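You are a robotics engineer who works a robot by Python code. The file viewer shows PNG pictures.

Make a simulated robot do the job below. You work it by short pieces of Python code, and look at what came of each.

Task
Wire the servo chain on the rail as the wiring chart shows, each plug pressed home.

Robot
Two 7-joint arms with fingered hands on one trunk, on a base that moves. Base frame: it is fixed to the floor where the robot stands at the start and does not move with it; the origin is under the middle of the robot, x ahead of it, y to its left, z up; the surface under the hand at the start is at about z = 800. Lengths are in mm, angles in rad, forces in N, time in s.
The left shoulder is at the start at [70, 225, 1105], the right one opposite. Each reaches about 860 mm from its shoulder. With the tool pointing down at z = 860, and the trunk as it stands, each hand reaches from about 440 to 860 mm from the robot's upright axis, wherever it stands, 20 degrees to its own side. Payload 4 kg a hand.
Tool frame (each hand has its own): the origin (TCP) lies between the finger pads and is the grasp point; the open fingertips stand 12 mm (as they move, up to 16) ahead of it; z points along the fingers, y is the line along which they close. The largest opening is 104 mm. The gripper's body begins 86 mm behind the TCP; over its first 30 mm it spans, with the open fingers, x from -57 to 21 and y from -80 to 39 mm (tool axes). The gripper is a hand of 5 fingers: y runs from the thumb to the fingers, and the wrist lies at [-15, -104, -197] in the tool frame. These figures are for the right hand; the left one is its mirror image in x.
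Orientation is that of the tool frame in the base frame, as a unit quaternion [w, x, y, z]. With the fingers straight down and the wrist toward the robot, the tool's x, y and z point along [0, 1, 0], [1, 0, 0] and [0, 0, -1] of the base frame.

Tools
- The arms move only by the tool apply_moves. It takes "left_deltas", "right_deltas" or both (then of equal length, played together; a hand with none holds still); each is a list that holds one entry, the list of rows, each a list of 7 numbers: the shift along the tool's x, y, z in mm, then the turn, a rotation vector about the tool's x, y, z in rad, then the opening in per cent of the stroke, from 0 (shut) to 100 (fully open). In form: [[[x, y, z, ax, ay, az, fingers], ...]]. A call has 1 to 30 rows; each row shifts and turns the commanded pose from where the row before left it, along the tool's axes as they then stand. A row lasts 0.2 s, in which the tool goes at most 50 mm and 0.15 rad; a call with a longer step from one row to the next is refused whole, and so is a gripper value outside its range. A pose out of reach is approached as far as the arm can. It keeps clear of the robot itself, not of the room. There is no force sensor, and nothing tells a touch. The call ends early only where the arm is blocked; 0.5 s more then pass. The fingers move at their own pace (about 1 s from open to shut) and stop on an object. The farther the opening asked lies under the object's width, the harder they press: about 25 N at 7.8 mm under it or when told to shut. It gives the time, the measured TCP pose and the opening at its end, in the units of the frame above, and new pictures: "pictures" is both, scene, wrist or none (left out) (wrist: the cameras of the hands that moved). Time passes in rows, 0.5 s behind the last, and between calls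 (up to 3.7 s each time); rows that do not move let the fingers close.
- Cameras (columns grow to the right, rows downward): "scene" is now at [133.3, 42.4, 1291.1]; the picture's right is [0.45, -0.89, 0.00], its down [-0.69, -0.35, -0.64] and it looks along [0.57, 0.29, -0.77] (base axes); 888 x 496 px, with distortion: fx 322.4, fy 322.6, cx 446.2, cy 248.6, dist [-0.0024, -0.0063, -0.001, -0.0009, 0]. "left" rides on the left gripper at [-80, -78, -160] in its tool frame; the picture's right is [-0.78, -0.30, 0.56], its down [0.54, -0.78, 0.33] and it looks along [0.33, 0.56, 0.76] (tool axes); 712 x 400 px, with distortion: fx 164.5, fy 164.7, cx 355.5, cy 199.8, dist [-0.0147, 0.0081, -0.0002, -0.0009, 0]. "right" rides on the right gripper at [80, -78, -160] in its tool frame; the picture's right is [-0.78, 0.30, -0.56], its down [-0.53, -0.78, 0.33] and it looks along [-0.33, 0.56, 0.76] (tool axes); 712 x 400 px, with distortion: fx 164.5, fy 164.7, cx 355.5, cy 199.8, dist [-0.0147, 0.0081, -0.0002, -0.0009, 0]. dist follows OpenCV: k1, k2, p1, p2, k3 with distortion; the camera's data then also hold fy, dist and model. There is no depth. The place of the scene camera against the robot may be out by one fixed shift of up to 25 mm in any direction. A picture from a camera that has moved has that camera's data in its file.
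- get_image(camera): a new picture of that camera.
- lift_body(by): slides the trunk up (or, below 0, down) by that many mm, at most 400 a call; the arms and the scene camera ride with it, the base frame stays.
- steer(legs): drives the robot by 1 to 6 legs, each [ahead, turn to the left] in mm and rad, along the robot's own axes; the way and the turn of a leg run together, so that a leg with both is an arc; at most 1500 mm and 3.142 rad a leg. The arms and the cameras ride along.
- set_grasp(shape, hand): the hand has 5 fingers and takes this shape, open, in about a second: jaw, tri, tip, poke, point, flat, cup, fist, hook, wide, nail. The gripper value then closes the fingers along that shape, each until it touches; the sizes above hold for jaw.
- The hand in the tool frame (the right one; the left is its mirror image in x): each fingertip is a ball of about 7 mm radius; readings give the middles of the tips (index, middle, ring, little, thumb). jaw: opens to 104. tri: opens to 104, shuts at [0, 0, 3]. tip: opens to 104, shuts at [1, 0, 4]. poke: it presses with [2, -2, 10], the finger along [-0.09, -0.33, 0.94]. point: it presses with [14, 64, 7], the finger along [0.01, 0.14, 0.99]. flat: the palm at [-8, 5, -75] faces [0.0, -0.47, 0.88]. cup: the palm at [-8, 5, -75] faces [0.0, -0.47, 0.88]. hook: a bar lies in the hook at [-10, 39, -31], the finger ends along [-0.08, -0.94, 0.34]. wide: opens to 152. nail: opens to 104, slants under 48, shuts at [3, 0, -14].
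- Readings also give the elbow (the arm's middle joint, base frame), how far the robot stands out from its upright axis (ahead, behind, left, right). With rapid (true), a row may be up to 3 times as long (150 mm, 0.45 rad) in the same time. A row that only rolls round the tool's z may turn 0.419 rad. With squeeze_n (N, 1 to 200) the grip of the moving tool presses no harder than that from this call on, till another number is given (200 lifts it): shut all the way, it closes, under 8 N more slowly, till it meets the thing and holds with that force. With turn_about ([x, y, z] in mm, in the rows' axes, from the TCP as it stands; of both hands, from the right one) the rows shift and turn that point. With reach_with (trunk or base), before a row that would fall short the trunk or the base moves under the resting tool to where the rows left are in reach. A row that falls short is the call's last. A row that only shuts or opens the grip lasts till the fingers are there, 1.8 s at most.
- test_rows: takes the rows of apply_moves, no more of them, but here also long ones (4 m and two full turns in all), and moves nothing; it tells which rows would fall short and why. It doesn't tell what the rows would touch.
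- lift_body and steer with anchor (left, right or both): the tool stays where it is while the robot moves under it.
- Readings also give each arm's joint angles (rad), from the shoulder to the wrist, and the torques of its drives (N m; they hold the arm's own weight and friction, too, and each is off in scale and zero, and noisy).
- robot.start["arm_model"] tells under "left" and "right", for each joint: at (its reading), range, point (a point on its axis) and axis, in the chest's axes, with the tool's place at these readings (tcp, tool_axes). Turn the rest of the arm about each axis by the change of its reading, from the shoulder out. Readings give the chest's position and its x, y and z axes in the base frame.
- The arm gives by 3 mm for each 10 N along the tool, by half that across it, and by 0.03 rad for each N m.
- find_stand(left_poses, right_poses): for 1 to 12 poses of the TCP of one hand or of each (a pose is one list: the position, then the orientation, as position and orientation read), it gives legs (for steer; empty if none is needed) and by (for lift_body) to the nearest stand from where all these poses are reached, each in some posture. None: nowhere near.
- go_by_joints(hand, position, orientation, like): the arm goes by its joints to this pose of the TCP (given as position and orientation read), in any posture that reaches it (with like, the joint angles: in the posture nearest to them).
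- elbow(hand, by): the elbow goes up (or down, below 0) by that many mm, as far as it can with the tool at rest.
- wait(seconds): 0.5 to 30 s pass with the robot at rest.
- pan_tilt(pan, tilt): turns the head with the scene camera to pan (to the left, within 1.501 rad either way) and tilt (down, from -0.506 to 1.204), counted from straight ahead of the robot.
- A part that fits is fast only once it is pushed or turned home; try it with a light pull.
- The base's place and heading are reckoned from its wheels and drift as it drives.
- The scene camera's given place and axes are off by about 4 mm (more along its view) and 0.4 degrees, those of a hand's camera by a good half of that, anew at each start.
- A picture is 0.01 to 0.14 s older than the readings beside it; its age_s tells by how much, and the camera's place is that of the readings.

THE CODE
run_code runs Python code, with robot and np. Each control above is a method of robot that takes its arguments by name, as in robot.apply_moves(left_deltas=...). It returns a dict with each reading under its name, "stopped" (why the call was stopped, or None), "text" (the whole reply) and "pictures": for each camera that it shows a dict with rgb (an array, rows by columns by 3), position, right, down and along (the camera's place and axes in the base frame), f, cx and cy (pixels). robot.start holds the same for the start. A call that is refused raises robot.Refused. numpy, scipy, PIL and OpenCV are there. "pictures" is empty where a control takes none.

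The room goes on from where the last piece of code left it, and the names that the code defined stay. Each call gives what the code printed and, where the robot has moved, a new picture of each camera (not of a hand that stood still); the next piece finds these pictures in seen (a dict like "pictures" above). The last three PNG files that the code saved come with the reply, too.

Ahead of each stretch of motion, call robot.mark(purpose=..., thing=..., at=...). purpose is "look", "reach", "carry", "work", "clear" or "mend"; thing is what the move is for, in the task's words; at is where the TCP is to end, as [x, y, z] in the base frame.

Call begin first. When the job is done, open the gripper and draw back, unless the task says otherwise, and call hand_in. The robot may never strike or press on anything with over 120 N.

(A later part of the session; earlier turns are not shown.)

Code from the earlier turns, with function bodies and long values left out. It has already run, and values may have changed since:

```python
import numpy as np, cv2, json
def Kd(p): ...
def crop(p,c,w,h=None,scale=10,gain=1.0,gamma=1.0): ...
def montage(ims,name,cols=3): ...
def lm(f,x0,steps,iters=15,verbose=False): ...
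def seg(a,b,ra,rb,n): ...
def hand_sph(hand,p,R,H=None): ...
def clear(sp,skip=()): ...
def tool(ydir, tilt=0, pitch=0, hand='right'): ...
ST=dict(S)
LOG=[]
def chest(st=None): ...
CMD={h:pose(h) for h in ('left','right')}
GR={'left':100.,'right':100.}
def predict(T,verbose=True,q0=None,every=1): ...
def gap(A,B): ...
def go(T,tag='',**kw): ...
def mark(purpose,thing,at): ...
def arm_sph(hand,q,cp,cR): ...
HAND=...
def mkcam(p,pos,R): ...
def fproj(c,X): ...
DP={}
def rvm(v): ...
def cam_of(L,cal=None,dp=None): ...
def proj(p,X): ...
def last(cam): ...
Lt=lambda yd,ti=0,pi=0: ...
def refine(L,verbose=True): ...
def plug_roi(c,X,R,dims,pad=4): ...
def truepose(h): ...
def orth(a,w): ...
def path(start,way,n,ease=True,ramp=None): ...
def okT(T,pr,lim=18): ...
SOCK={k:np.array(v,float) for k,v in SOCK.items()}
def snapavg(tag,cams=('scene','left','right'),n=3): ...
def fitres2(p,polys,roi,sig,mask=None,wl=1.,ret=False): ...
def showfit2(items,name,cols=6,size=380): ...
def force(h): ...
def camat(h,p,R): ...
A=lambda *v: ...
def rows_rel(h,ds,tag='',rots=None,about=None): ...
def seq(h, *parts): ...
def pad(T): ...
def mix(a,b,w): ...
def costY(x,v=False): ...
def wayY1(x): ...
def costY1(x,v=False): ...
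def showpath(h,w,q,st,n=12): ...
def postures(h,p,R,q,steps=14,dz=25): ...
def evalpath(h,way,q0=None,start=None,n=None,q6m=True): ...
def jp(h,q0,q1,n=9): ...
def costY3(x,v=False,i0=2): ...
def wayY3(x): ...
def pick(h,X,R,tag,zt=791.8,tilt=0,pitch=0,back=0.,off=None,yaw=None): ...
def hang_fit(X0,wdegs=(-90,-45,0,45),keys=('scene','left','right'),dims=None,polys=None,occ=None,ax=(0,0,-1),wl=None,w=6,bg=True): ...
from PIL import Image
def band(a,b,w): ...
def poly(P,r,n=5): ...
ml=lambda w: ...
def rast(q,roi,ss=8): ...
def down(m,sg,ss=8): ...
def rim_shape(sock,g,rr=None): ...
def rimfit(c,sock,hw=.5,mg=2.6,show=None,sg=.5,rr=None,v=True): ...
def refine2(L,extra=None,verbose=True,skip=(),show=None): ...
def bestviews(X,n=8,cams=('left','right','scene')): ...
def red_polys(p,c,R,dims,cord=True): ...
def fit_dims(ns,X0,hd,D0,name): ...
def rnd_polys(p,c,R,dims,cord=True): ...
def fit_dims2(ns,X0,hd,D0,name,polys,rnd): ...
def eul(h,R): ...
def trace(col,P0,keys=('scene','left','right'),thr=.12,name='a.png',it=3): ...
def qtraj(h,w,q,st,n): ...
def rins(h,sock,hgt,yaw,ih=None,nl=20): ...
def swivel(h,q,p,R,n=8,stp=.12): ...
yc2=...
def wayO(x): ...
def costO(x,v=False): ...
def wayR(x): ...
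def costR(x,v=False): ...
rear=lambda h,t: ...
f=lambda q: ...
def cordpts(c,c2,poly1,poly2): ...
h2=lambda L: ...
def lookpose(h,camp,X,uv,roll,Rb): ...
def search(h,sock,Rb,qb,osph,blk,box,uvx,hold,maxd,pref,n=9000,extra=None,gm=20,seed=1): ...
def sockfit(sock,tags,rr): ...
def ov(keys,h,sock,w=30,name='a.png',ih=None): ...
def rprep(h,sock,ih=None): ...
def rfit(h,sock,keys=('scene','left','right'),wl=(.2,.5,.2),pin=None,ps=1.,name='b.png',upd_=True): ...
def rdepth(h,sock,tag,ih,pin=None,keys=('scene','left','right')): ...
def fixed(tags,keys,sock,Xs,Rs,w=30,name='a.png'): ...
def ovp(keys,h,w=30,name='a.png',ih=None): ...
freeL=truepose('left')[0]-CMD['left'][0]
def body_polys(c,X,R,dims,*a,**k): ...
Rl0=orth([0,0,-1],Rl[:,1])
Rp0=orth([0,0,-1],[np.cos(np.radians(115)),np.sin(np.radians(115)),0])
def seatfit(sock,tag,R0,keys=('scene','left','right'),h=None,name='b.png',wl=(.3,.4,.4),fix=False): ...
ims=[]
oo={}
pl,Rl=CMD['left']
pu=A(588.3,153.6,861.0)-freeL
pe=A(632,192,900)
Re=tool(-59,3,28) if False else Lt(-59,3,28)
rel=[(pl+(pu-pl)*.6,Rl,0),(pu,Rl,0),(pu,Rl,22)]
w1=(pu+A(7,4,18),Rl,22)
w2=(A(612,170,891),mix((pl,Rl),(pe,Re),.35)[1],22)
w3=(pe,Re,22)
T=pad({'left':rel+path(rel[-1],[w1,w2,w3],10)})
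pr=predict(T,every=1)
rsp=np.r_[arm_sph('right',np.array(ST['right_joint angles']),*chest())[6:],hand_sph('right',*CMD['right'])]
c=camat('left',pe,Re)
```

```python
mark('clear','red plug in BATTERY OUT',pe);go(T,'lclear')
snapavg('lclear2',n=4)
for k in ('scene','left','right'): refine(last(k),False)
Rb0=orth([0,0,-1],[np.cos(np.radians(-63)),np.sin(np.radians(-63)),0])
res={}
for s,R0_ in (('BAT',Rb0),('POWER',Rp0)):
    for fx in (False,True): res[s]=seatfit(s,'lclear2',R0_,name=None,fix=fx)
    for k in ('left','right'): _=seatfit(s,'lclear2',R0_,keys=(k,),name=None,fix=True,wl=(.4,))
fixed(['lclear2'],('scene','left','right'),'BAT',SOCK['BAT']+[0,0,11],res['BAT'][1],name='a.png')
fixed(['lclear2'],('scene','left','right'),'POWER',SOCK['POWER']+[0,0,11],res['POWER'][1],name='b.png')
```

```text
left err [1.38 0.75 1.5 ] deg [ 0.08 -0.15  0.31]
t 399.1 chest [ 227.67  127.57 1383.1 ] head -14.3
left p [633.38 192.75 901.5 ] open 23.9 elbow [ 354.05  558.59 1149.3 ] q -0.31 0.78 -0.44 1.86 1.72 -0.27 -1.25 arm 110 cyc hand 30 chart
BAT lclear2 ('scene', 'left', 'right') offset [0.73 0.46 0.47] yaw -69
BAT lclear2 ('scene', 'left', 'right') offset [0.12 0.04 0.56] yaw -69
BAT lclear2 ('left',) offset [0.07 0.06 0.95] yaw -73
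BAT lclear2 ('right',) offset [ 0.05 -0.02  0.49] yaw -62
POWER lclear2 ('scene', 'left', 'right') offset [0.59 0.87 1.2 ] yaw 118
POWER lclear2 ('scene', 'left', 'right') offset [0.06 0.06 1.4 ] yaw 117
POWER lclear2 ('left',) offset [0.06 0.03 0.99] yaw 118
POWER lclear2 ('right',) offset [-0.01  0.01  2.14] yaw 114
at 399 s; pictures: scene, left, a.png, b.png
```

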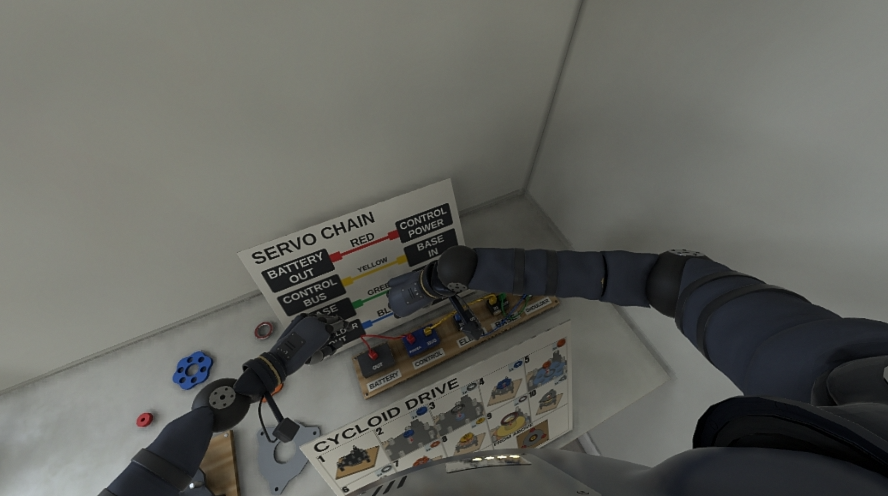

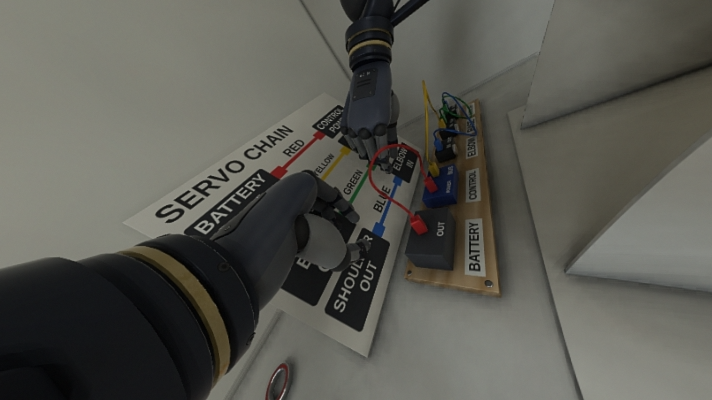

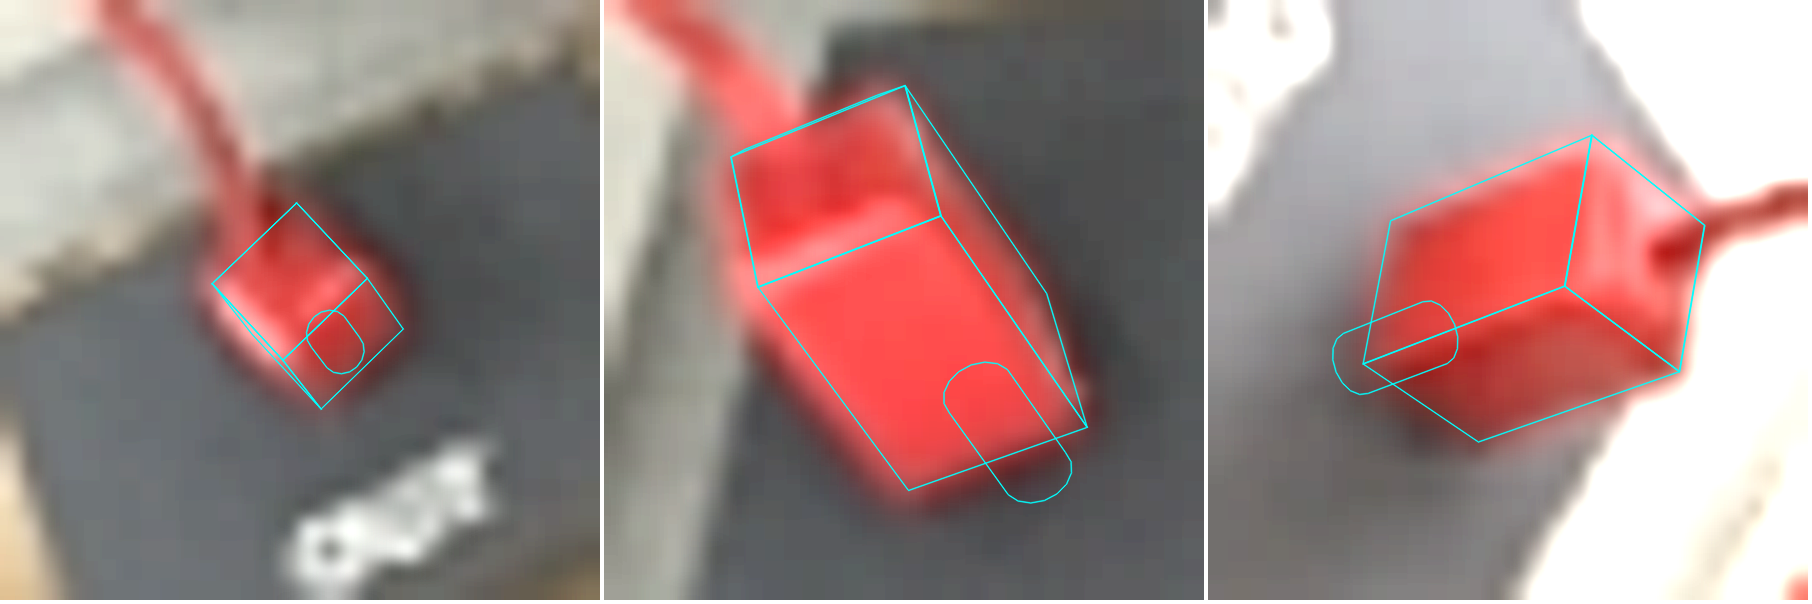

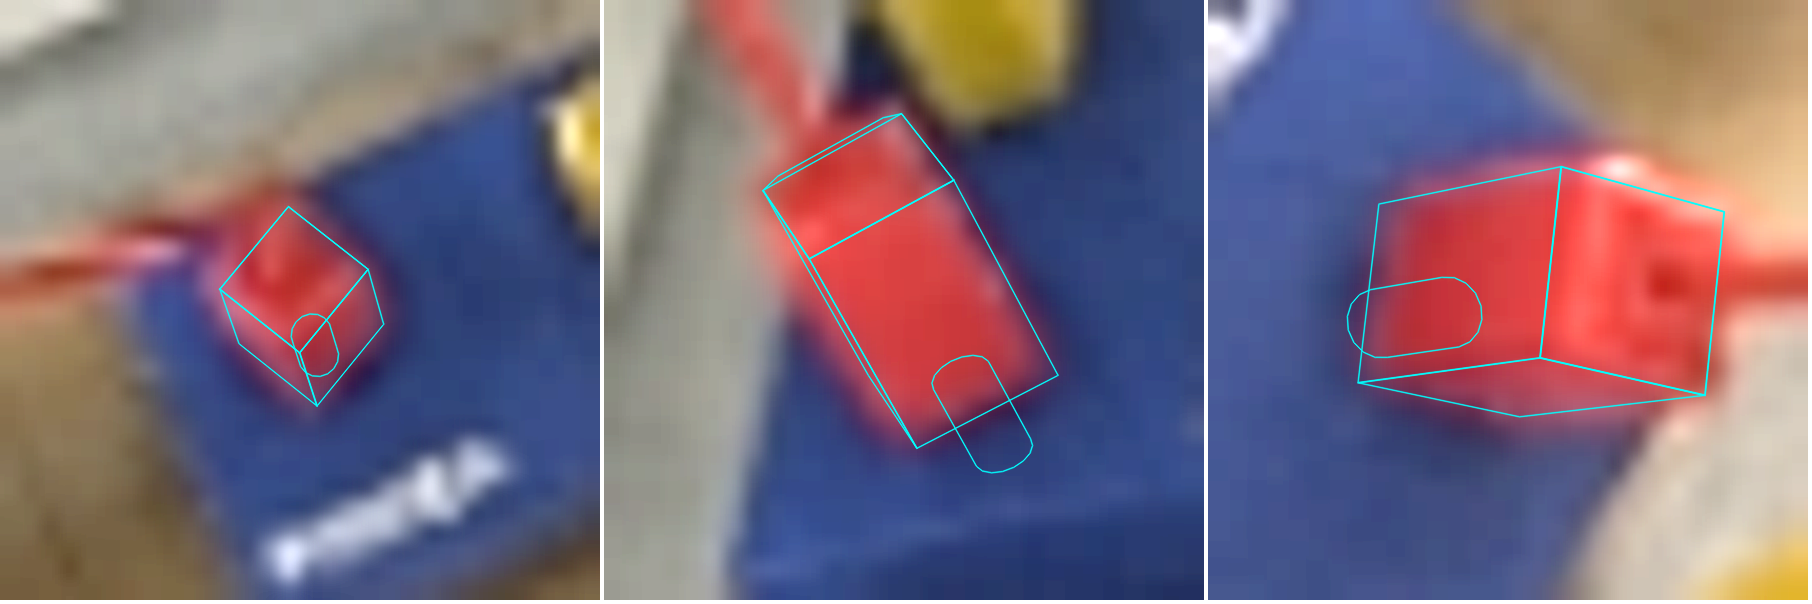

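```python
def ortho(c,u0,u1,v0,v1,z,res=.25):
    uu,vv=np.meshgrid(np.arange(u1,u0,-res),np.arange(v1,v0,-res),indexing='ij');P=np.c_[uu.ravel(),vv.ravel(),np.full(uu.size,z)];uv=fproj(c,P).astype(np.float32)
    return cv2.remap(c['rgb'],uv[:,0].reshape(uu.shape),uv[:,1].reshape(uu.shape),cv2.INTER_CUBIC)
print([(l['n'],l['cam'],l['tag']) for l in LOG[-60:] if l['cam']=='left'])
cand=[]
for l in LOG:
    if l['cam']=='scene': continue
    try: c=cam_of(l)
    except Exception as e: continue
    for s in ('POWER',):
        d=SOCK[s]-c['position'];z=d@c['R'][:,2]
        if z<50: continue
        uv=proj(c,SOCK[s])
        if not(10<uv[0]<700 and 10<uv[1]<390): continue
        J=np.array([(proj(c,SOCK[s]+e)-proj(c,SOCK[s]-e))/2 for e in np.eye(3)[:2]]);cand.append((np.linalg.svd(J)[1][1],l['n'],l['cam'],l['tag'],l['n'] in DP))
cand.sort(reverse=True);print(cand[:40])
```

```text
[(379, 'left', 'r7b'), (382, 'left', 'r8'), (385, 'left', 'r9'), (388, 'left', 'r9b'), (391, 'left', 'r10'), (394, 'left', 'r11'), (397, 'left', 'hoverPW'), (400, 'left', 'hoverPW'), (403, 'left', 'mouthPW'), (406, 'left', 'inPW'), (409, 'left', 'rp2'), (412, 'left', 'rpl2'), (415, 'left', 'rclear2'), (418, 'left', 'hovB2'), (421, 'left', 'alB2'), (424, 'left', 'inB2'), (427, 'left', 'lp2'), (430, 'left', 'lpl2'), (433, 'left', 'lp4'), (436, 'left', 'lclear2')]
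[(np.float64(1.2339233399164913), 208, 'left', 'homeEI', True), (np.float64(1.226217108180775), 206, 'left', 'inEI2', True), (np.float64(1.210409024439634), 210, 'left', 'pullEI', True), (np.float64(1.196312107965714), 204, 'left', 'inEI', True), (np.float64(1.163185001701992), 202, 'left', 'mouthEI', True), (np.float64(1.0640076396093947), 200, 'left', 'b14b', True), (np.float64(1.063270264728676), 198, 'left', 'b14', True), (np.float64(0.8758826975177502), 325, 'left', 'homeBUS2', True), (np.float64(0.8758741416020057), 327, 'left', 'homeBUS2', True), (np.float64(0.8708093894520037), 323, 'left', 'homeBUS', True), (np.float64(0.8708085833956937), 321, 'left', 'homeBUS', True), (np.float64(0.8692377864457537), 317, 'left', 'inBUS', True), (np.float64(0.8692248337436957), 319, 'left', 'inBUS', True), (np.float64(0.863025665288165), 329, 'left', 'pullBUS', True), (np.float64(0.8630187852999421), 331, 'left', 'pullBUS', True), (np.float64(0.8184484903282315), 315, 'left', 'mouthBUS', True), (np.float64(0.7648404531346199), 410, 'right', 'rp2', True), (np.float64(0.7643158778300524), 407, 'right', 'inPW', True), (np.float64(0.7628217434713167), 313, 'left', 'y_hover', True), (np.float64(0.7595747813982775), 413, 'right', 'rpl2', True), (np.float64(0.7386652034134115), 404, 'right', 'mouthPW', True), (np.float64(0.7107852962972527), 398, 'right', 'hoverPW', True), (np.float64(0.7107828829763106), 401, 'right', 'hoverPW', True), (np.float64(0.6991593436531801), 419, 'right', 'hovB2', True), (np.float64(0.6989321450148266), 422, 'right', 'alB2', True), (np.float64(0.6972830684078403), 416, 'right', 'rclear2', True), (np.float64(0.6971379681553332), 431, 'right', 'lpl2', True), (np.float64(0.6967684945156241), 437, 'right', 'lclear2', True), (np.float64(0.6949504533098967), 425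, 'right', 'inB2', True), (np.float64(0.6942697663926752), 428, 'right', 'lp2', True), (np.float64(0.6933645350997901), 434, 'right', 'lp4', True), (np.float64(0.5698180325980364), 353, 'right', 'pullBI', True), (np.float64(0.5698169745358896), 356, 'right', 'y_cord', True), (np.float64(0.5698029882622146), 351, 'right', 'pullBI', True), (np.float64(0.5680932679463936), 310, 'left', 'y_down', True), (np.float64(0.5662645120789701), 344, 'right', 'inBI', True), (np.float64(0.5662606014668474), 342, 'right', 'inBI', True), (np.float64(0.5648542840894544), 347, 'right', 'homeBI', True), (np.float64(0.5648425900976737), 349, 'right', 'homeBI', True), (np.float64(0.5609393937722873), 311, 'right', 'y_down', True)]
at 399 s; pictures: none, as the robot has not moved
```

```python
byn={l['n']:l for l in LOG}
ims=[]
for n in (208,198,313,400,415,416,436,437,427,435):
    im=ortho(cam_of(byn[n]),548,600,8,92,834.52,.2);im=(np.clip(im/255*2.4,0,1)**.8*255).astype(np.uint8).copy()
    for s in ('POWER','BUS'): cv2.drawMarker(im,(int((92-SOCK[s][1])/.2),int((600-SOCK[s][0])/.2)),(0,255,255),cv2.MARKER_CROSS,14,1)
    cv2.putText(im,'%d %s %s'%(n,byn[n]['cam'],byn[n]['tag']),(4,252),0,.5,(255,255,255),1);ims.append(im)
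montage(ims,'a.png',4)
```

```text
at 399 s; pictures: a.png
```

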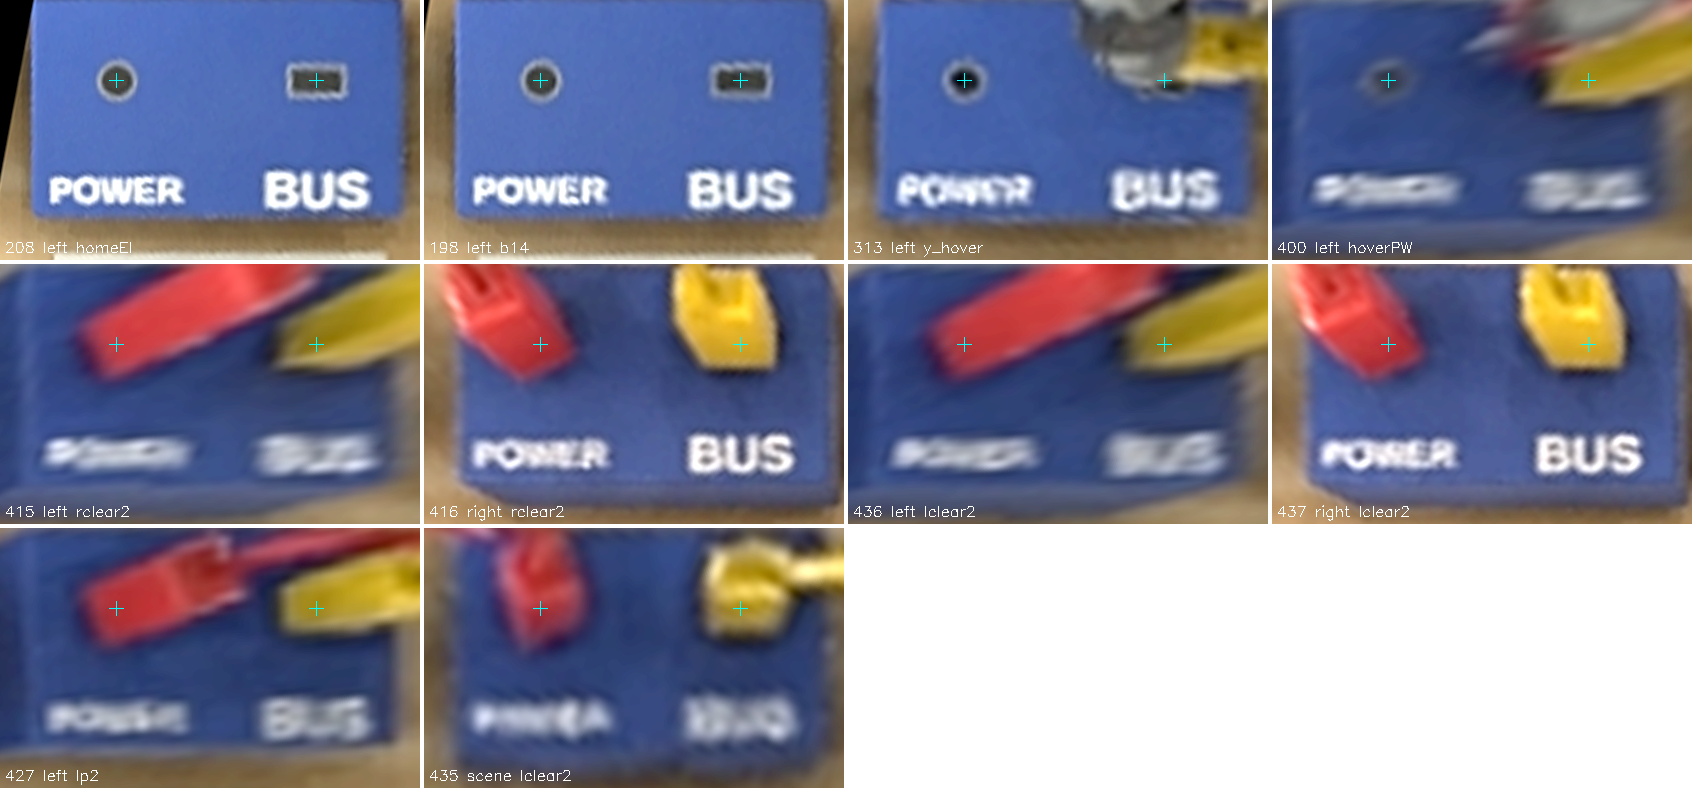

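```python
def reg_local(n,ref,z,box,blur=.55,res=.25):
    # shift (u,v) of picture n against the reference on the plane z, by rendering the reference into the picture
    c=cam_of(byn[n]);cr=cam_of(byn[ref]);u0,u1,v0,v1=box
    q=proj(c,np.array([[u,v,z] for u in (u0,u1) for v in (v0,v1)]));lo=np.floor(q.min(0)-3).astype(int);hi=np.ceil(q.max(0)+3).astype(int);S=4
    xx,yy=np.meshgrid(lo[0]-.5+(np.arange((hi[0]-lo[0])*S)+.5)/S,lo[1]-.5+(np.arange((hi[1]-lo[1])*S)+.5)/S);K,d=Kd(c)
    nn=cv2.undistortPoints(np.c_[xx.ravel(),yy.ravel()].astype(np.float32)[:,None],K,d)[:,0];v=np.c_[nn,np.ones(len(nn))]@c['R'].T;P=c['position']+v*((z-c['position'][2])/v[:,2])[:,None]
    dn=lambda a:a.reshape(xx.shape[0]//S,S,-1,S).mean((1,3));M=dn(((P[:,0]>u0)&(P[:,0]<u1)&(P[:,1]>v0)&(P[:,1]<v1)).astype(float))>.6
    I=c['rgb'][lo[1]:hi[1],lo[0]:hi[0],:2].mean(2);G=cr['rgb'][...,:2].mean(2).astype(np.float32);gy,gx=np.mgrid[:I.shape[0],:I.shape[1]]
    def f(x):
        uv=fproj(cr,P+[x[0],x[1],0]).astype(np.float32);m=cv2.remap(G,uv[:,0].reshape(xx.shape),uv[:,1].reshape(xx.shape),cv2.INTER_CUBIC)
        B=np.stack([dn(cv2.GaussianBlur(m,(0,0),s_*S)) for s_ in (.25,.8)]+[1+0*I,gx/9,gy/9],-1)[M];return B@np.linalg.lstsq(B,I[M],rcond=None)[0]-I[M]
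    x,sd,rms=lm(f,np.zeros(2),A(.2,.2),10);return x,sd,rms
def pinned(n,x):
    c=cam_of(byn[n]);return mkcam(c,c['position']+[x[0],x[1],0],c['R'])
SH={}
for n in (198,400,409,412,415,418,421,424,427,430,433,436,416,419,422,425,428,431,434,437,414,417,426,435):
    x,sd,rms=reg_local(n,208,834.52,(557.5,568,53,84));SH[n]=x;print(n,byn[n]['cam'],byn[n]['tag'],x,sd,'%.1f'%rms)
print(rimfit(cam_of(byn[208]),'POWER',rr=3.6))
cand=[]
for l in LOG:
    if l['cam']=='scene' or l['n'] not in DP: continue
    c=cam_of(l);s='BAT';d=SOCK[s]-c['position'];z=d@c['R'][:,2]
    if z<50: continue
    uv=proj(c,SOCK[s])
    if not(10<uv[0]<700 and 10<uv[1]<390): continue
    J=np.array([(proj(c,SOCK[s]+e)-proj(c,SOCK[s]-e))/2 for e in np.eye(3)[:2]]);cand.append((round(np.linalg.svd(J)[1][1],2),l['n'],l['cam'],l['tag']))
cand.sort(reverse=True);print(cand[:24])
```

```text
198 left b14 [-0.   -0.02] [0.01 0.01] 6.5
400 left hoverPW [-0.   -0.44] [0.05 0.08] 5.7
409 left rp2 [-0.03  0.07] [0.05 0.1 ] 4.8
412 left rpl2 [-0.06  0.08] [0.04 0.08] 5.1
415 left rclear2 [-0.09  0.1 ] [0.05 0.08] 5.7
418 left hovB2 [-0.03  0.14] [0.06 0.11] 6.4
421 left alB2 [-0.04  0.06] [0.06 0.11] 6.2
424 left inB2 [-0.08  0.27] [0.05 0.08] 5.3
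427 left lp2 [-0.07  0.22] [0.05 0.07] 4.8
430 left lpl2 [ 0.08 -0.03] [0.05 0.08] 5.4
433 left lp4 [-0.04  0.16] [0.05 0.09] 4.9
436 left lclear2 [0.02 0.01] [0.05 0.1 ] 5.9
416 right rclear2 [-0.01  0.07] [0.02 0.03] 5.4
419 right hovB2 [ 0.01 -0.31] [0.02 0.02] 5.2
422 right alB2 [-0.01 -0.33] [0.02 0.02] 5.0
425 right inB2 [-0.01  0.09] [0.02 0.02] 4.9
428 right lp2 [0.   0.06] [0.02 0.02] 4.8
431 right lpl2 [-0.    0.09] [0.02 0.03] 5.1
434 right lp4 [0.01 0.06] [0.02 0.02] 4.6
437 right lclear2 [-0.03  0.12] [0.02 0.03] 5.9
414 scene rclear2 [0.06 0.35] [0.09 0.13] 6.5
417 scene hovB2 [0.06 0.36] [0.1  0.14] 6.6
426 scene lp2 [ 0.18 -0.18] [0.08 0.12] 5.6
435 scene lclear2 [0.09 0.33] [0.09 0.13] 6.2
rimfit POWER px [-0.07 -0.07] sd [0.02 0.02] rms 2.93 levels [ 44.99  -0.32   0.7   26.79 -23.92]
(array([-0.07, -0.07]), np.float64(2.934523899137679))
[(np.float64(1.23), 327, 'left', 'homeBUS2'), (np.float64(1.23), 325, 'left', 'homeBUS2'), (np.float64(1.22), 323, 'left', 'homeBUS'), (np.float64(1.22), 321, 'left', 'homeBUS'), (np.float64(1.22), 319, 'left', 'inBUS'), (np.float64(1.22), 317, 'left', 'inBUS'), (np.float64(1.2), 331, 'left', 'pullBUS'), (np.float64(1.2), 329, 'left', 'pullBUS'), (np.float64(1.08), 315, 'left', 'mouthBUS'), (np.float64(0.97), 313, 'left', 'y_hover'), (np.float64(0.76), 433, 'left', 'lp4'), (np.float64(0.76), 427, 'left', 'lp2'), (np.float64(0.76), 424, 'left', 'inB2'), (np.float64(0.75), 430, 'left', 'lpl2'), (np.float64(0.73), 421, 'left', 'alB2'), (np.float64(0.72), 418, 'left', 'hovB2'), (np.float64(0.69), 310, 'left', 'y_down'), (np.float64(0.62), 415, 'left', 'rclear2'), (np.float64(0.62), 412, 'left', 'rpl2'), (np.float64(0.62), 409, 'left', 'rp2'), (np.float64(0.62), 406, 'left', 'inPW'), (np.float64(0.62), 403, 'left', 'mouthPW'),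 (np.float64(0.62), 400, 'left', 'hoverPW'), (np.float64(0.62), 397, 'left', 'hoverPW')]
at 399 s; pictures: none, as the robot has not moved
```

```python
for n in (436,437,435):
    x,sd,rms=reg_local(n,327,844.6,(557,569,141,166));print(n,x,sd,rms);SH[('B',n)]=x
print(rimfit(cam_of(byn[327]),'BAT',rr=3.6))
def freefit(sock,cs,yaw,name=None,tilt=.02,lat=.3,dims=None,sig=.55,wl=.5):
    X0=SOCK[sock].copy();x=np.r_[0,0,.5,0,0,np.radians(yaw),22,11.4,11.4]
    def P(x):
        R=rvm(A(x[3],x[4],0))@orth([0,0,-1],[np.cos(x[5]),np.sin(x[5]),0]);return X0+x[:3]-R[:,0]*x[6]/2,R,[x[6],x[7],x[8],2.3,.5,.5,0]
    for c in cs:
        r=c['rgb'].astype(float);ye=((r[...,1]-r[...,2])>22)&((r[...,0]-r[...,2])>40)&(r[...,1]>.62*r[...,0]);c['keep']=cv2.dilate(ye.astype(np.uint8),np.ones((3,3),np.uint8))==0
    for rep in range(2):
        rois=[plug_roi(c,*P(x),3) for c in cs];ms=[c['keep'][r[1]:r[1]+r[3],r[0]:r[0]+r[2]] for c,r in zip(cs,rois)]
        def f(x):
            X,R,D=P(x);pri=np.r_[x[:2]/lat,x[3:5]/tilt,(x[6:]-(dims if dims is not None else A(22,11.4,11.4)))/(.03 if dims is not None else 3)]
            return np.concatenate([fitres2(c,red_polys(c,X,R,D),r,sig,m,wl) for c,r,m in zip(cs,rois,ms)]+[pri*8])
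        x,sd,rms=lm(f,x,np.r_[.3,.3,.3,.025,.025,.04,.4,.3,.3],10)
    print(sock,'base',x[:3],'tilt',np.degrees(x[3:5]),'yaw %.0f'%np.degrees(x[5]),'dims',x[6:],'top %.2f'%(x[2]+x[6]),'sd gap %.2f rms %.2f'%(sd[2]*2,rms))
    if name: showfit2([(c,red_polys(c,*P(x)),r,sig,m) for c,r,m in zip(cs,rois,ms)],name)
    return x
xb=freefit('BAT',[dict(pinned(n,SH[('B',n)])) for n in (436,437,435)],-68,'a.png')
xp=freefit('POWER',[dict(pinned(n,SH[n])) for n in (436,437,435)],115,'b.png')
xp2=freefit('POWER',[dict(pinned(n,SH[n])) for n in (427,428,426,433,434)],115)
xp3=freefit('POWER',[dict(pinned(n,SH[n])) for n in (415,416,414)],115)
```

```text
436 [-0.03 -0.08] [0.02 0.02] 6.180686900607506
437 [-0.09  0.17] [0.04 0.05] 5.918063579567116
435 [0.11 0.04] [0.1  0.08] 6.589447891282832
rimfit BAT px [0.04 0.13] sd [0.02 0.02] rms 3.51 levels [ 40.18  -0.33   0.61  33.76 -33.79]
(array([0.04, 0.13]), np.float64(3.506232341752834))
BAT base [0.21 0.46 0.76] tilt [0.22 2.03] yaw -67 dims [21.66 11.37 12.02] top 22.42 sd gap 0.12 rms 4.98
POWER base [0.39 0.33 1.53] tilt [-2.07  1.26] yaw 114 dims [21.11 11.5  12.02] top 22.64 sd gap 0.18 rms 5.34
POWER base [0.35 0.45 1.25] tilt [ 0.31 -0.19] yaw 115 dims [21.05 11.77 11.38] top 22.30 sd gap 0.14 rms 5.32
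POWER base [0.42 0.4  1.41] tilt [-2.22  0.7 ] yaw 116 dims [20.31 11.57 12.  ] top 21.72 sd gap 0.14 rms 5.17
at 399 s; pictures: a.png, b.png
```

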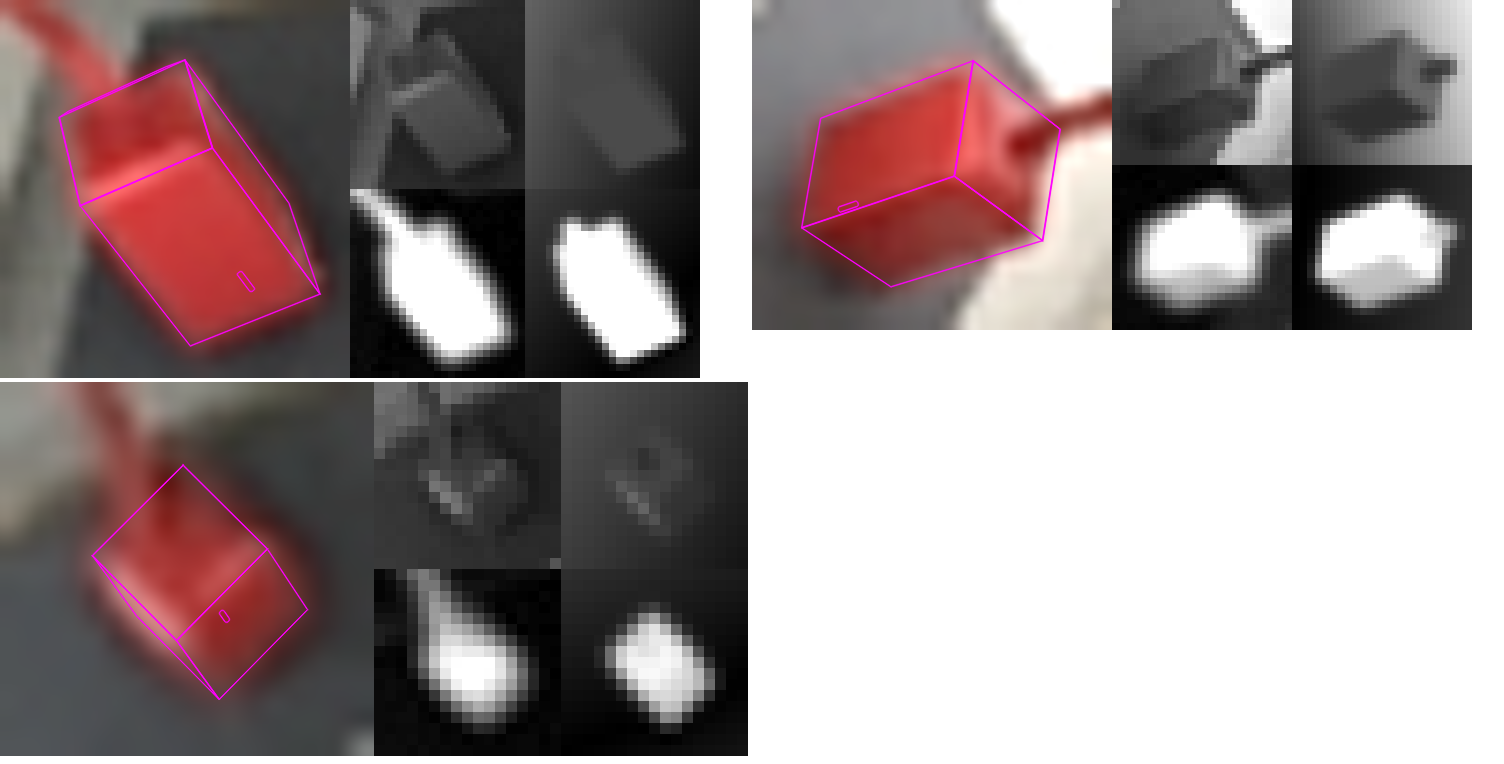

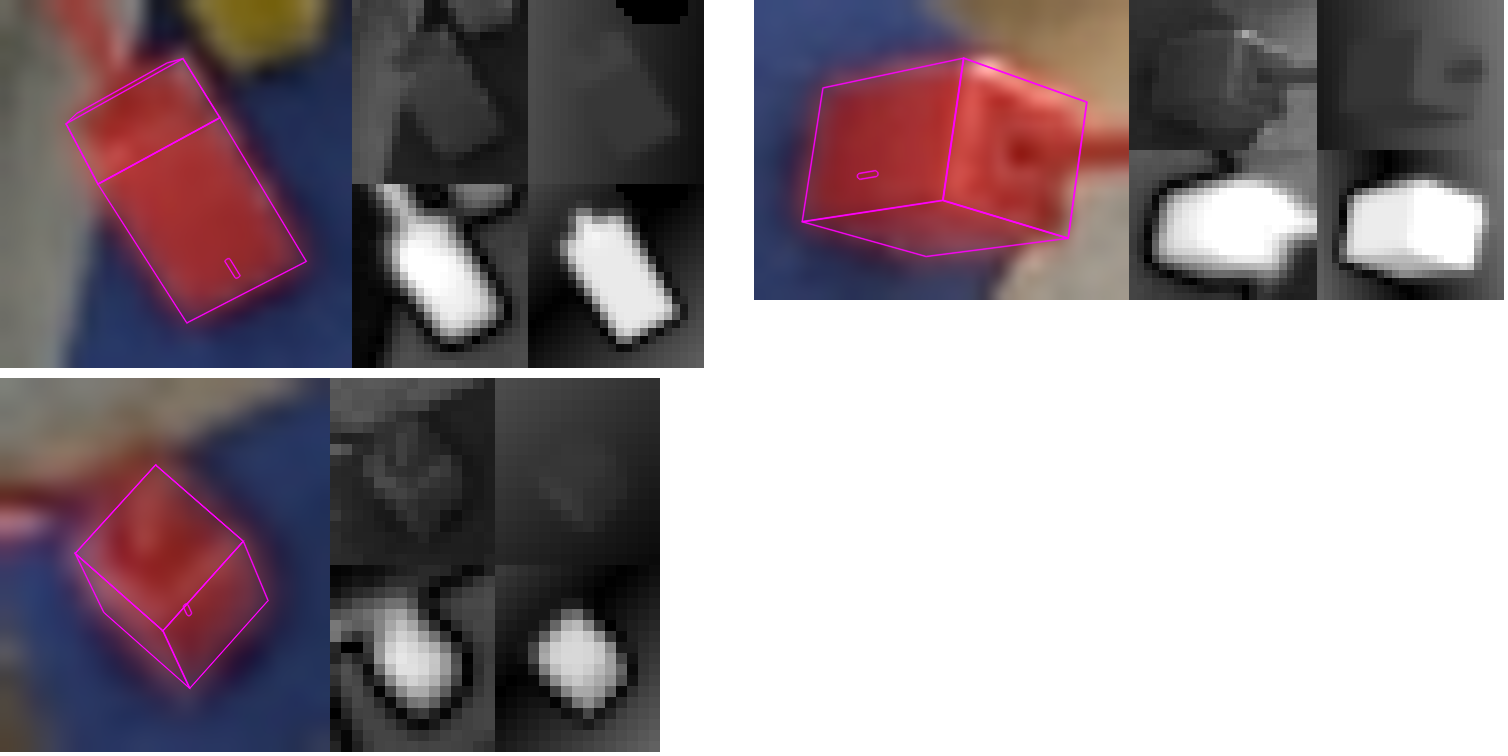

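```python
print(HAND)
pl,Rl=CMD['left'];pr_,Rr=CMD['right']
pLf=A(620,290,1030);RLf=Lt(-59,5,24);pRf=A(655,-10,1040);RRf=tool(86,-15,0)
T=pad({'left':seq('left',([(pl+A(2,25,45),Rl,30),(pLf,RLf,100)],10)),'right':seq('right',([(pr_+A(8,-4,55),Rr,30),(pRf,RRf,100)],10))})
prd=predict(T,every=1)
rc2=np.r_[seg((584,69,856),(586,72,890),2,3,4),seg((586,72,890),(592,110,950),3,10,6),seg((592,110,950),(598,150,935),10,8,6),seg((598,150,935),(584,154,866),8,2,6)]
for h in T: print(h,'yellow',[int(gap(s,yc2)) for q,s in prd[h]],'red',[int(gap(s,rc2)) for q,s in prd[h]])
print(okT(T,prd,20))
for h,p,R in (('left',pLf,RLf),('right',pRf,RRf)):
    c=camat(h,p,R);print(h,c['position'],{k:proj(c,v).round().tolist() for k,v in SOCK.items()})
Image.fromarray(cv2.resize((np.clip(last('right')['p']['rgb']/255*1.8,0,1)**.8*255).astype(np.uint8),None,fx=2.4,fy=2.4,interpolation=cv2.INTER_CUBIC)).save('a.png')
```

```text
[[ -15.   -104.   -197.     41.  ]
 [ -15.    -84.5  -171.     38.5 ]
 [ -15.    -65.   -145.     36.  ]
 [   0.    -50.   -122.     24.  ]
 [   0.67  -30.67 -104.     22.67]
 [   1.33  -11.33  -86.     21.33]
 [   2.      8.    -68.     20.  ]
 [ -35.    -50.   -122.     24.  ]
 [ -36.    -30.67 -104.     22.67]
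 [ -37.    -11.33  -86.     21.33]
 [ -38.      8.    -68.     20.  ]
 [   2.    -50.   -100.     22.  ]
 [   1.    -47.5   -75.     19.  ]
 [   0.    -45.    -50.     16.  ]
 [   0.    -45.    -50.     12.  ]
 [   0.    -37.75  -36.75   10.75]
 [   0.    -30.5   -23.5     9.5 ]
 [   0.    -23.25  -10.25    8.25]
 [   0.    -16.      3.      7.  ]
 [   6.     15.    -60.     11.  ]
 [   5.5    25.5   -44.     10.5 ]
 [   5.     36.    -28.     10.  ]
 [   5.     36.    -28.      9.  ]
 [   3.67   29.33  -17.67    8.33]
 [   2.33   22.67   -7.33    7.67]
 [   1.     16.      3.      7.  ]
 [ -12.     28.    -28.     11.  ]
 [ -23.33   25.33  -32.     10.67]
 [ -34.67   22.67  -36.     10.33]
 [ -46.     20.    -40.     10.  ]
 [ -10.      3.    -30.      9.  ]
 [ -20.      2.    -35.      9.  ]
 [ -30.      1.    -40.      9.  ]
 [ -40.      0.    -45.      9.  ]
 [  83.    -84.   -168.     22.  ]
 [  45.    -80.   -165.     12.  ]]
rows 10 {'left': (np.float64(23.7), np.float64(0.016)), 'right': (np.float64(23.0), np.float64(0.039))}
l 0 [632. 195. 905.] ok elb [ 353.  564. 1151.] arm 113 cyc hand 33 chart -0.31 0.79 -0.43 1.87 1.73 -0.27 -1.24
l 1 [633. 200. 916.] ok elb [ 356.  572. 1160.] arm 116 cyc hand 37 cyc -0.32 0.83 -0.42 1.90 1.72 -0.26 -1.20
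l 2 [634. 208. 931.] ok elb [ 359.  584. 1174.] arm 121 cyc hand 37 cyc -0.35 0.88 -0.40 1.95 1.73 -0.25 -1.16
l 3 [634. 221. 951.] ok elb [ 362.  599. 1194.] arm 132 cyc hand 44 cyc -0.38 0.95 -0.35 2.01 1.74 -0.24 -1.12
l 4 [633. 235. 970.] ok elb [ 367.  614. 1217.] arm 145 cyc hand 58 cyc -0.43 1.03 -0.30 2.06 1.77 -0.23 -1.08
l 5 [631. 249. 988.] ok elb [ 367.  626. 1241.] arm 160 cyc hand 74 chart -0.51 1.10 -0.21 2.11 1.83 -0.24 -1.07
l 6 [ 627.  265. 1005.] ok elb [ 363.  636. 1264.] arm 177 cyc hand 85 chart -0.64 1.16 -0.07 2.15 1.91 -0.26 -1.10
l 7 [ 624.  277. 1018.] ok elb [ 355.  642. 1278.] arm 191 cyc hand 94 chart -0.76 1.17 0.08 2.18 1.97 -0.29 -1.12
l 8 [ 621.  286. 1026.] ok elb [ 348.  644. 1286.] arm 201 cyc hand 100 chart -0.85 1.17 0.18 2.19 1.99 -0.32 -1.13
l 9 [ 620.  290. 1030.] ok elb [ 343.  645. 1289.] arm 205 cyc hand 104 chart -0.89 1.16 0.23 2.20 2.00 -0.34 -1.13
r 0 [643.  38. 899.] ok elb [ 399. -285. 1154.] arm 33 cyc hand 33 chart 0.70 0.47 -1.40 1.73 0.77 -0.84 -0.65
r 1 [645.  38. 910.] ok elb [ 402. -288. 1158.] arm 41 cyc hand 37 cyc 0.72 0.48 -1.39 1.75 0.78 -0.87 -0.65
r 2 [648.  36. 927.] ok elb [ 406. -291. 1164.] arm 52 cyc hand 38 cyc 0.74 0.49 -1.38 1.79 0.80 -0.90 -0.64
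r 3 [650.  34. 949.] ok elb [ 410. -297. 1172.] arm 67 cyc hand 45 cyc 0.77 0.50 -1.36 1.83 0.83 -0.94 -0.62
r 4 [652.  29. 970.] ok elb [ 412. -306. 1182.] arm 74 rwall hand 59 cyc 0.80 0.53 -1.34 1.86 0.91 -0.96 -0.64
r 5 [653.  21. 990.] ok elb [ 412. -316. 1192.] arm 64 rwall hand 69 chart 0.83 0.56 -1.31 1.89 1.01 -0.97 -0.66
r 6 [ 654.   10. 1011.] ok elb [ 410. -327. 1203.] arm 53 rwall hand 77 chart 0.86 0.60 -1.27 1.91 1.11 -0.98 -0.69
r 7 [ 655.    1. 1026.] ok elb [ 406. -336. 1212.] arm 44 rwall hand 83 chart 0.88 0.63 -1.25 1.92 1.18 -0.99 -0.72
r 8 [ 655.   -6. 1035.] ok elb [ 404. -342. 1217.] arm 38 rwall hand 88 chart 0.89 0.66 -1.23 1.93 1.24 -0.99 -0.74
r 9 [ 655.  -10. 1040.] ok elb [ 402. -345. 1220.] arm 35 rwall hand 90 chart 0.90 0.67 -1.22 1.93 1.26 -0.99 -0.75
hand-hand [83, 88, 97, 111, 129, 151, 177, 200, 215, 224]
left yellow [154, 160, 171, 187, 203, 219, 237, 251, 261, 266] red [32, 38, 46, 59, 75, 94, 115, 131, 142, 147]
right yellow [34, 42, 52, 66, 78, 91, 100, 107, 112, 115] red [25, 29, 33, 41, 55, 74, 96, 114, 126, 131]
min clearance 33 chart
['every row is in reach']
True
left [ 488.61  376.05 1149.03] {'BAT': [443.0, 224.0], 'POWER': [446.0, 198.0], 'BUS': [447.0, 186.0], 'ELB_IN': [448.0, 167.0], 'BASE_IN': [449.0, 149.0], 'BASE_OUT': [449.0, 145.0], 'SH_IN': [449.0, 134.0], 'SH_OUT': [450.0, 131.0], 'air': [447.0, 90.0]}
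right [ 532.98  -79.33 1174.99] {'BAT': [286.0, 154.0], 'POWER': [263.0, 184.0], 'BUS': [252.0, 201.0], 'ELB_IN': [224.0, 240.0], 'BASE_IN': [179.0, 305.0], 'BASE_OUT': [161.0, 329.0], 'SH_IN': [92.0, 418.0], 'SH_OUT': [45.0, 475.0], 'air': [-257.0, 758.0]}
at 399 s; pictures: scene, a.png
```

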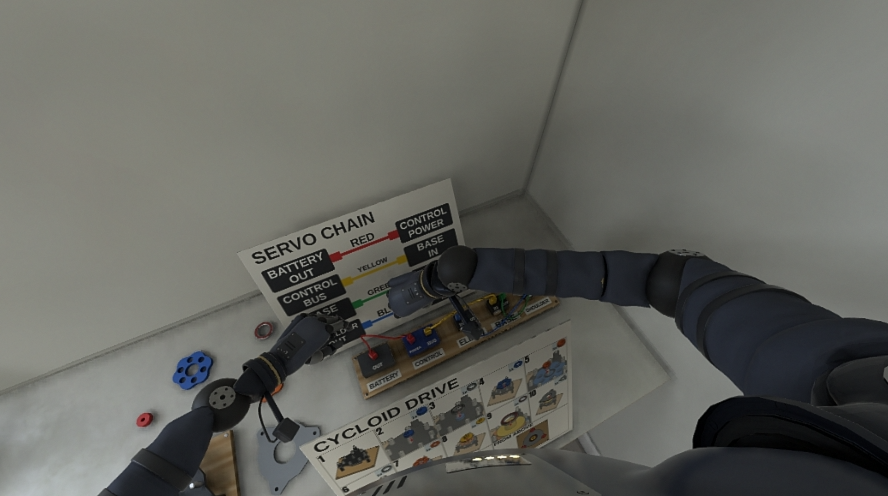

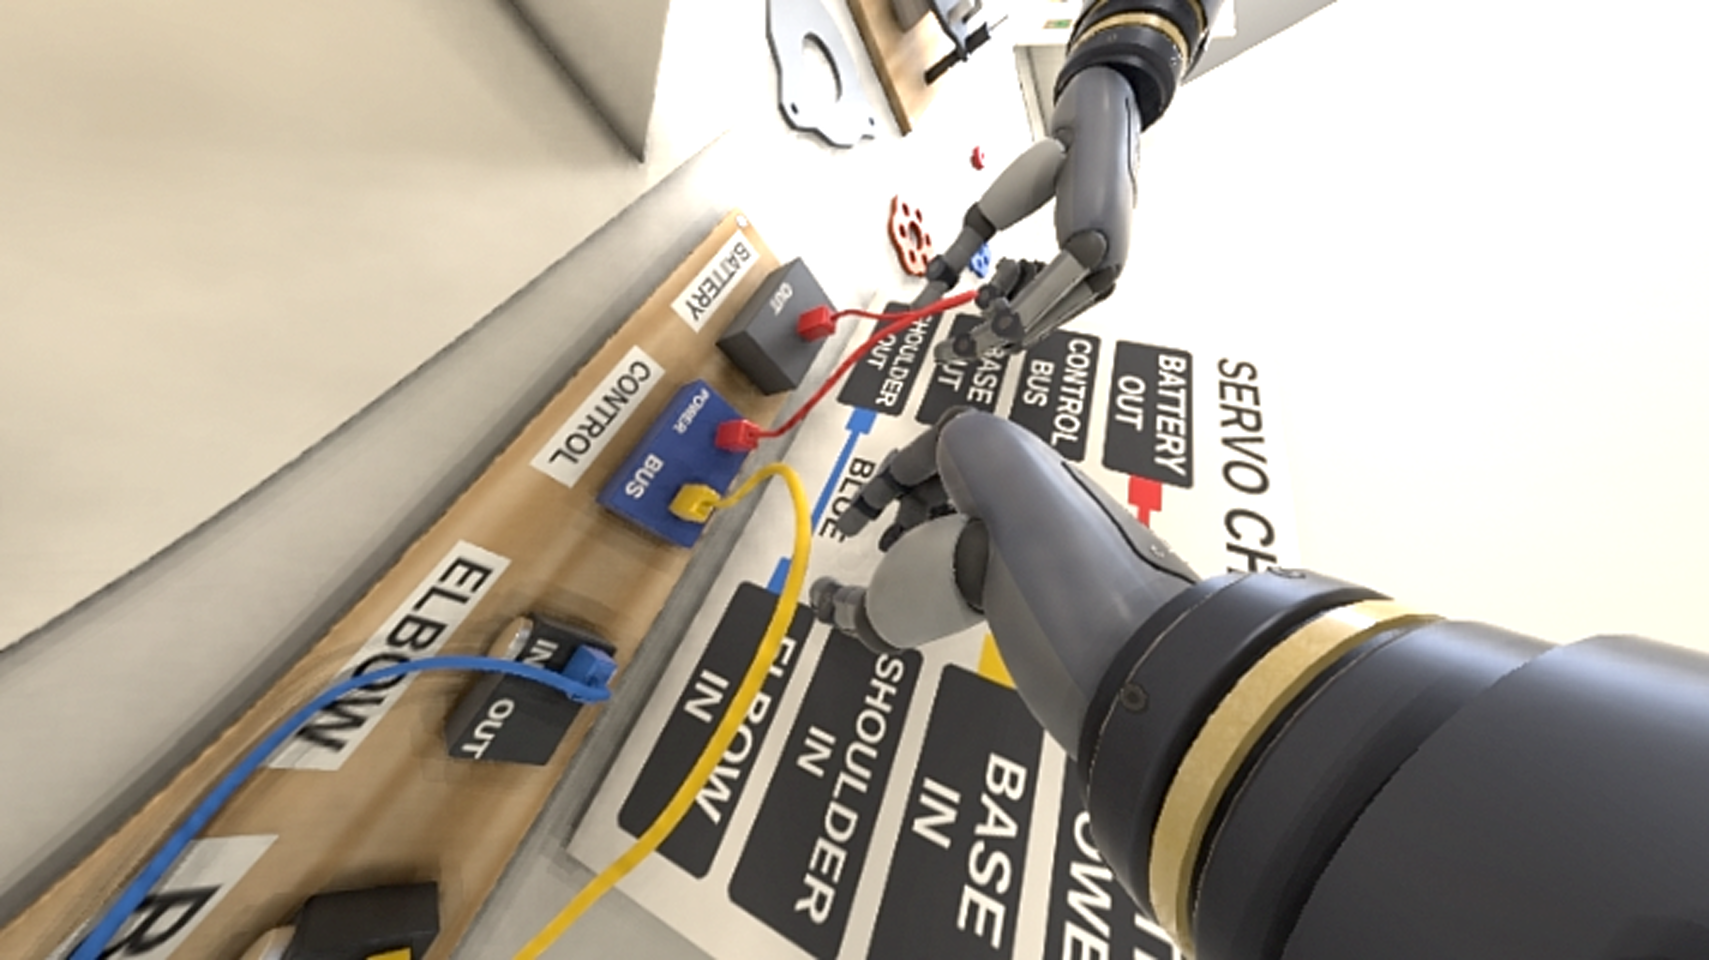

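```python
for pRf,e in [((655,30,1035),(86,-15,0)),((655,20,1035),(80,-15,-20)),((650,10,1030),(86,-15,-25)),((650,10,1030),(95,-15,-25)),((650,0,1030),(90,-12,-35))]:
    pRf=A(*pRf);RRf=tool(*e);ev=evalpath('right',[(pr_+A(8,-2,55),Rr,30),(pRf,RRf,100)],n=12);c=camat('right',pRf,RRf)
    print(pRf,e,'cl %.0f %s jm %.2f'%ev[:3],'end',clear(arm_sph('right',ev[3],*chest())),c['position'].round(),{k:proj(c,SOCK[k]).round().tolist() for k in ('BAT','BASE_IN','SH_OUT')})
```

```text
[ 655.   30. 1035.] (86, -15, 0) cl 36 chart jm 0.61 end (np.float64(62.7801517102651), 'rwall') [ 533.  -39. 1170.] {'BAT': [278.0, 166.0], 'BASE_IN': [148.0, 347.0], 'SH_OUT': [-111.0, 658.0]}
[ 655.   20. 1035.] (80, -15, -20) cl 36 chart jm 0.62 end (np.float64(104.61189506581985), 'rwall') [ 535.   14. 1188.] {'BAT': [299.0, 133.0], 'BASE_IN': [214.0, 273.0], 'SH_OUT': [168.0, 348.0]}
[ 650.   10. 1030.] (86, -15, -25) cl 36 chart jm 0.58 end (np.float64(104.8790688249054), 'rwall') [ 532.    5. 1185.] {'BAT': [320.0, 127.0], 'BASE_IN': [222.0, 251.0], 'SH_OUT': [171.0, 315.0]}
[ 650.   10. 1030.] (95, -15, -25) cl 36 chart jm 0.62 end (np.float64(98.78930887723106), 'rwall') [ 535.  -13. 1185.] {'BAT': [330.0, 132.0], 'BASE_IN': [212.0, 240.0], 'SH_OUT': [143.0, 302.0]}
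[ 650.    0. 1030.] (90, -12, -35) cl 37 cyc jm 0.44 end (np.float64(125.89862735729145), 'rwall') [ 540.   17. 1190.] {'BAT': [343.0, 115.0], 'BASE_IN': [243.0, 225.0], 'SH_OUT': [201.0, 272.0]}
at 399 s; pictures: none, as the robot has not moved
```

```python
pLf=A(622,270,1015);RLf=Lt(-59,5,24);pRf=A(650,12,1030);RRf=tool(86,-15,-22)
T=pad({'left':seq('left',([(pl+A(2,25,45),Rl,30),(pLf,RLf,100)],9)),'right':seq('right',([(pr_+A(8,-2,55),Rr,30),(pRf,RRf,100)],9))})
prd=predict(T,verbose=False)
hh=min(gap(a[1],b[1]) for a,b in zip(prd['left'],prd['right']));print(hh)
if okT(T,prd,25) and hh>50:
    mark('clear','the wired servo chain',pRf);go(T,'final')
    snapavg('final2',n=4)
    for k in ('scene','left','right'): refine(last(k))
    c=cam_of(last('scene'));im,o=crop(c,proj(c,A(580,-50,840)),260,150,scale=7,gain=2.2,gamma=.8);Image.fromarray(im).save('a.png')
    c=cam_of(last('right'));im,o=crop(c,proj(c,A(575,-70,850)),280,280,scale=5,gain=1.8,gamma=.8);Image.fromarray(im).save('b.png')
```

```text
rows 9 {'left': (np.float64(23.4), np.float64(0.021)), 'right': (np.float64(23.3), np.float64(0.072))}
83.40114049417195
min clearance 32 chart
['every row is in reach']
left err [ 0.14 -0.47  1.  ] deg [ 0.1  -0.35  0.43]
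right err [-2.21 -1.93  1.9 ] deg [ 0.12 -0.4   0.51]
t 401.3 chest [ 227.85  127.82 1380.2 ] head -14.3
left p [ 622.14  269.53 1016.  ] open 98.9 elbow [ 371.91  645.09 1284.4 ] q -0.73 1.22 0.01 2.20 1.90 -0.22 -1.03 arm 181 cyc hand 94 chart
right p [ 647.79   10.07 1031.9 ] open 97.4 elbow [ 463.48 -283.16 1215.6 ] q 0.98 0.42 -1.33 1.91 0.96 -1.38 -0.50 arm 95 rwall hand 86 chart
refine scene 51 med 0.03 [ 0.03 -0.3   0.31] [0.03, 0.02, -0.01]
refine left 28 med 0.03 [ 0.61  0.61 -0.09] [0.07, 0.05, -0.04]
refine right 33 med 0.04 [0.14 1.26 0.22] [0.1, 0.09, 0.01]
at 411 s; pictures: scene, right, left, a.png, b.png
```

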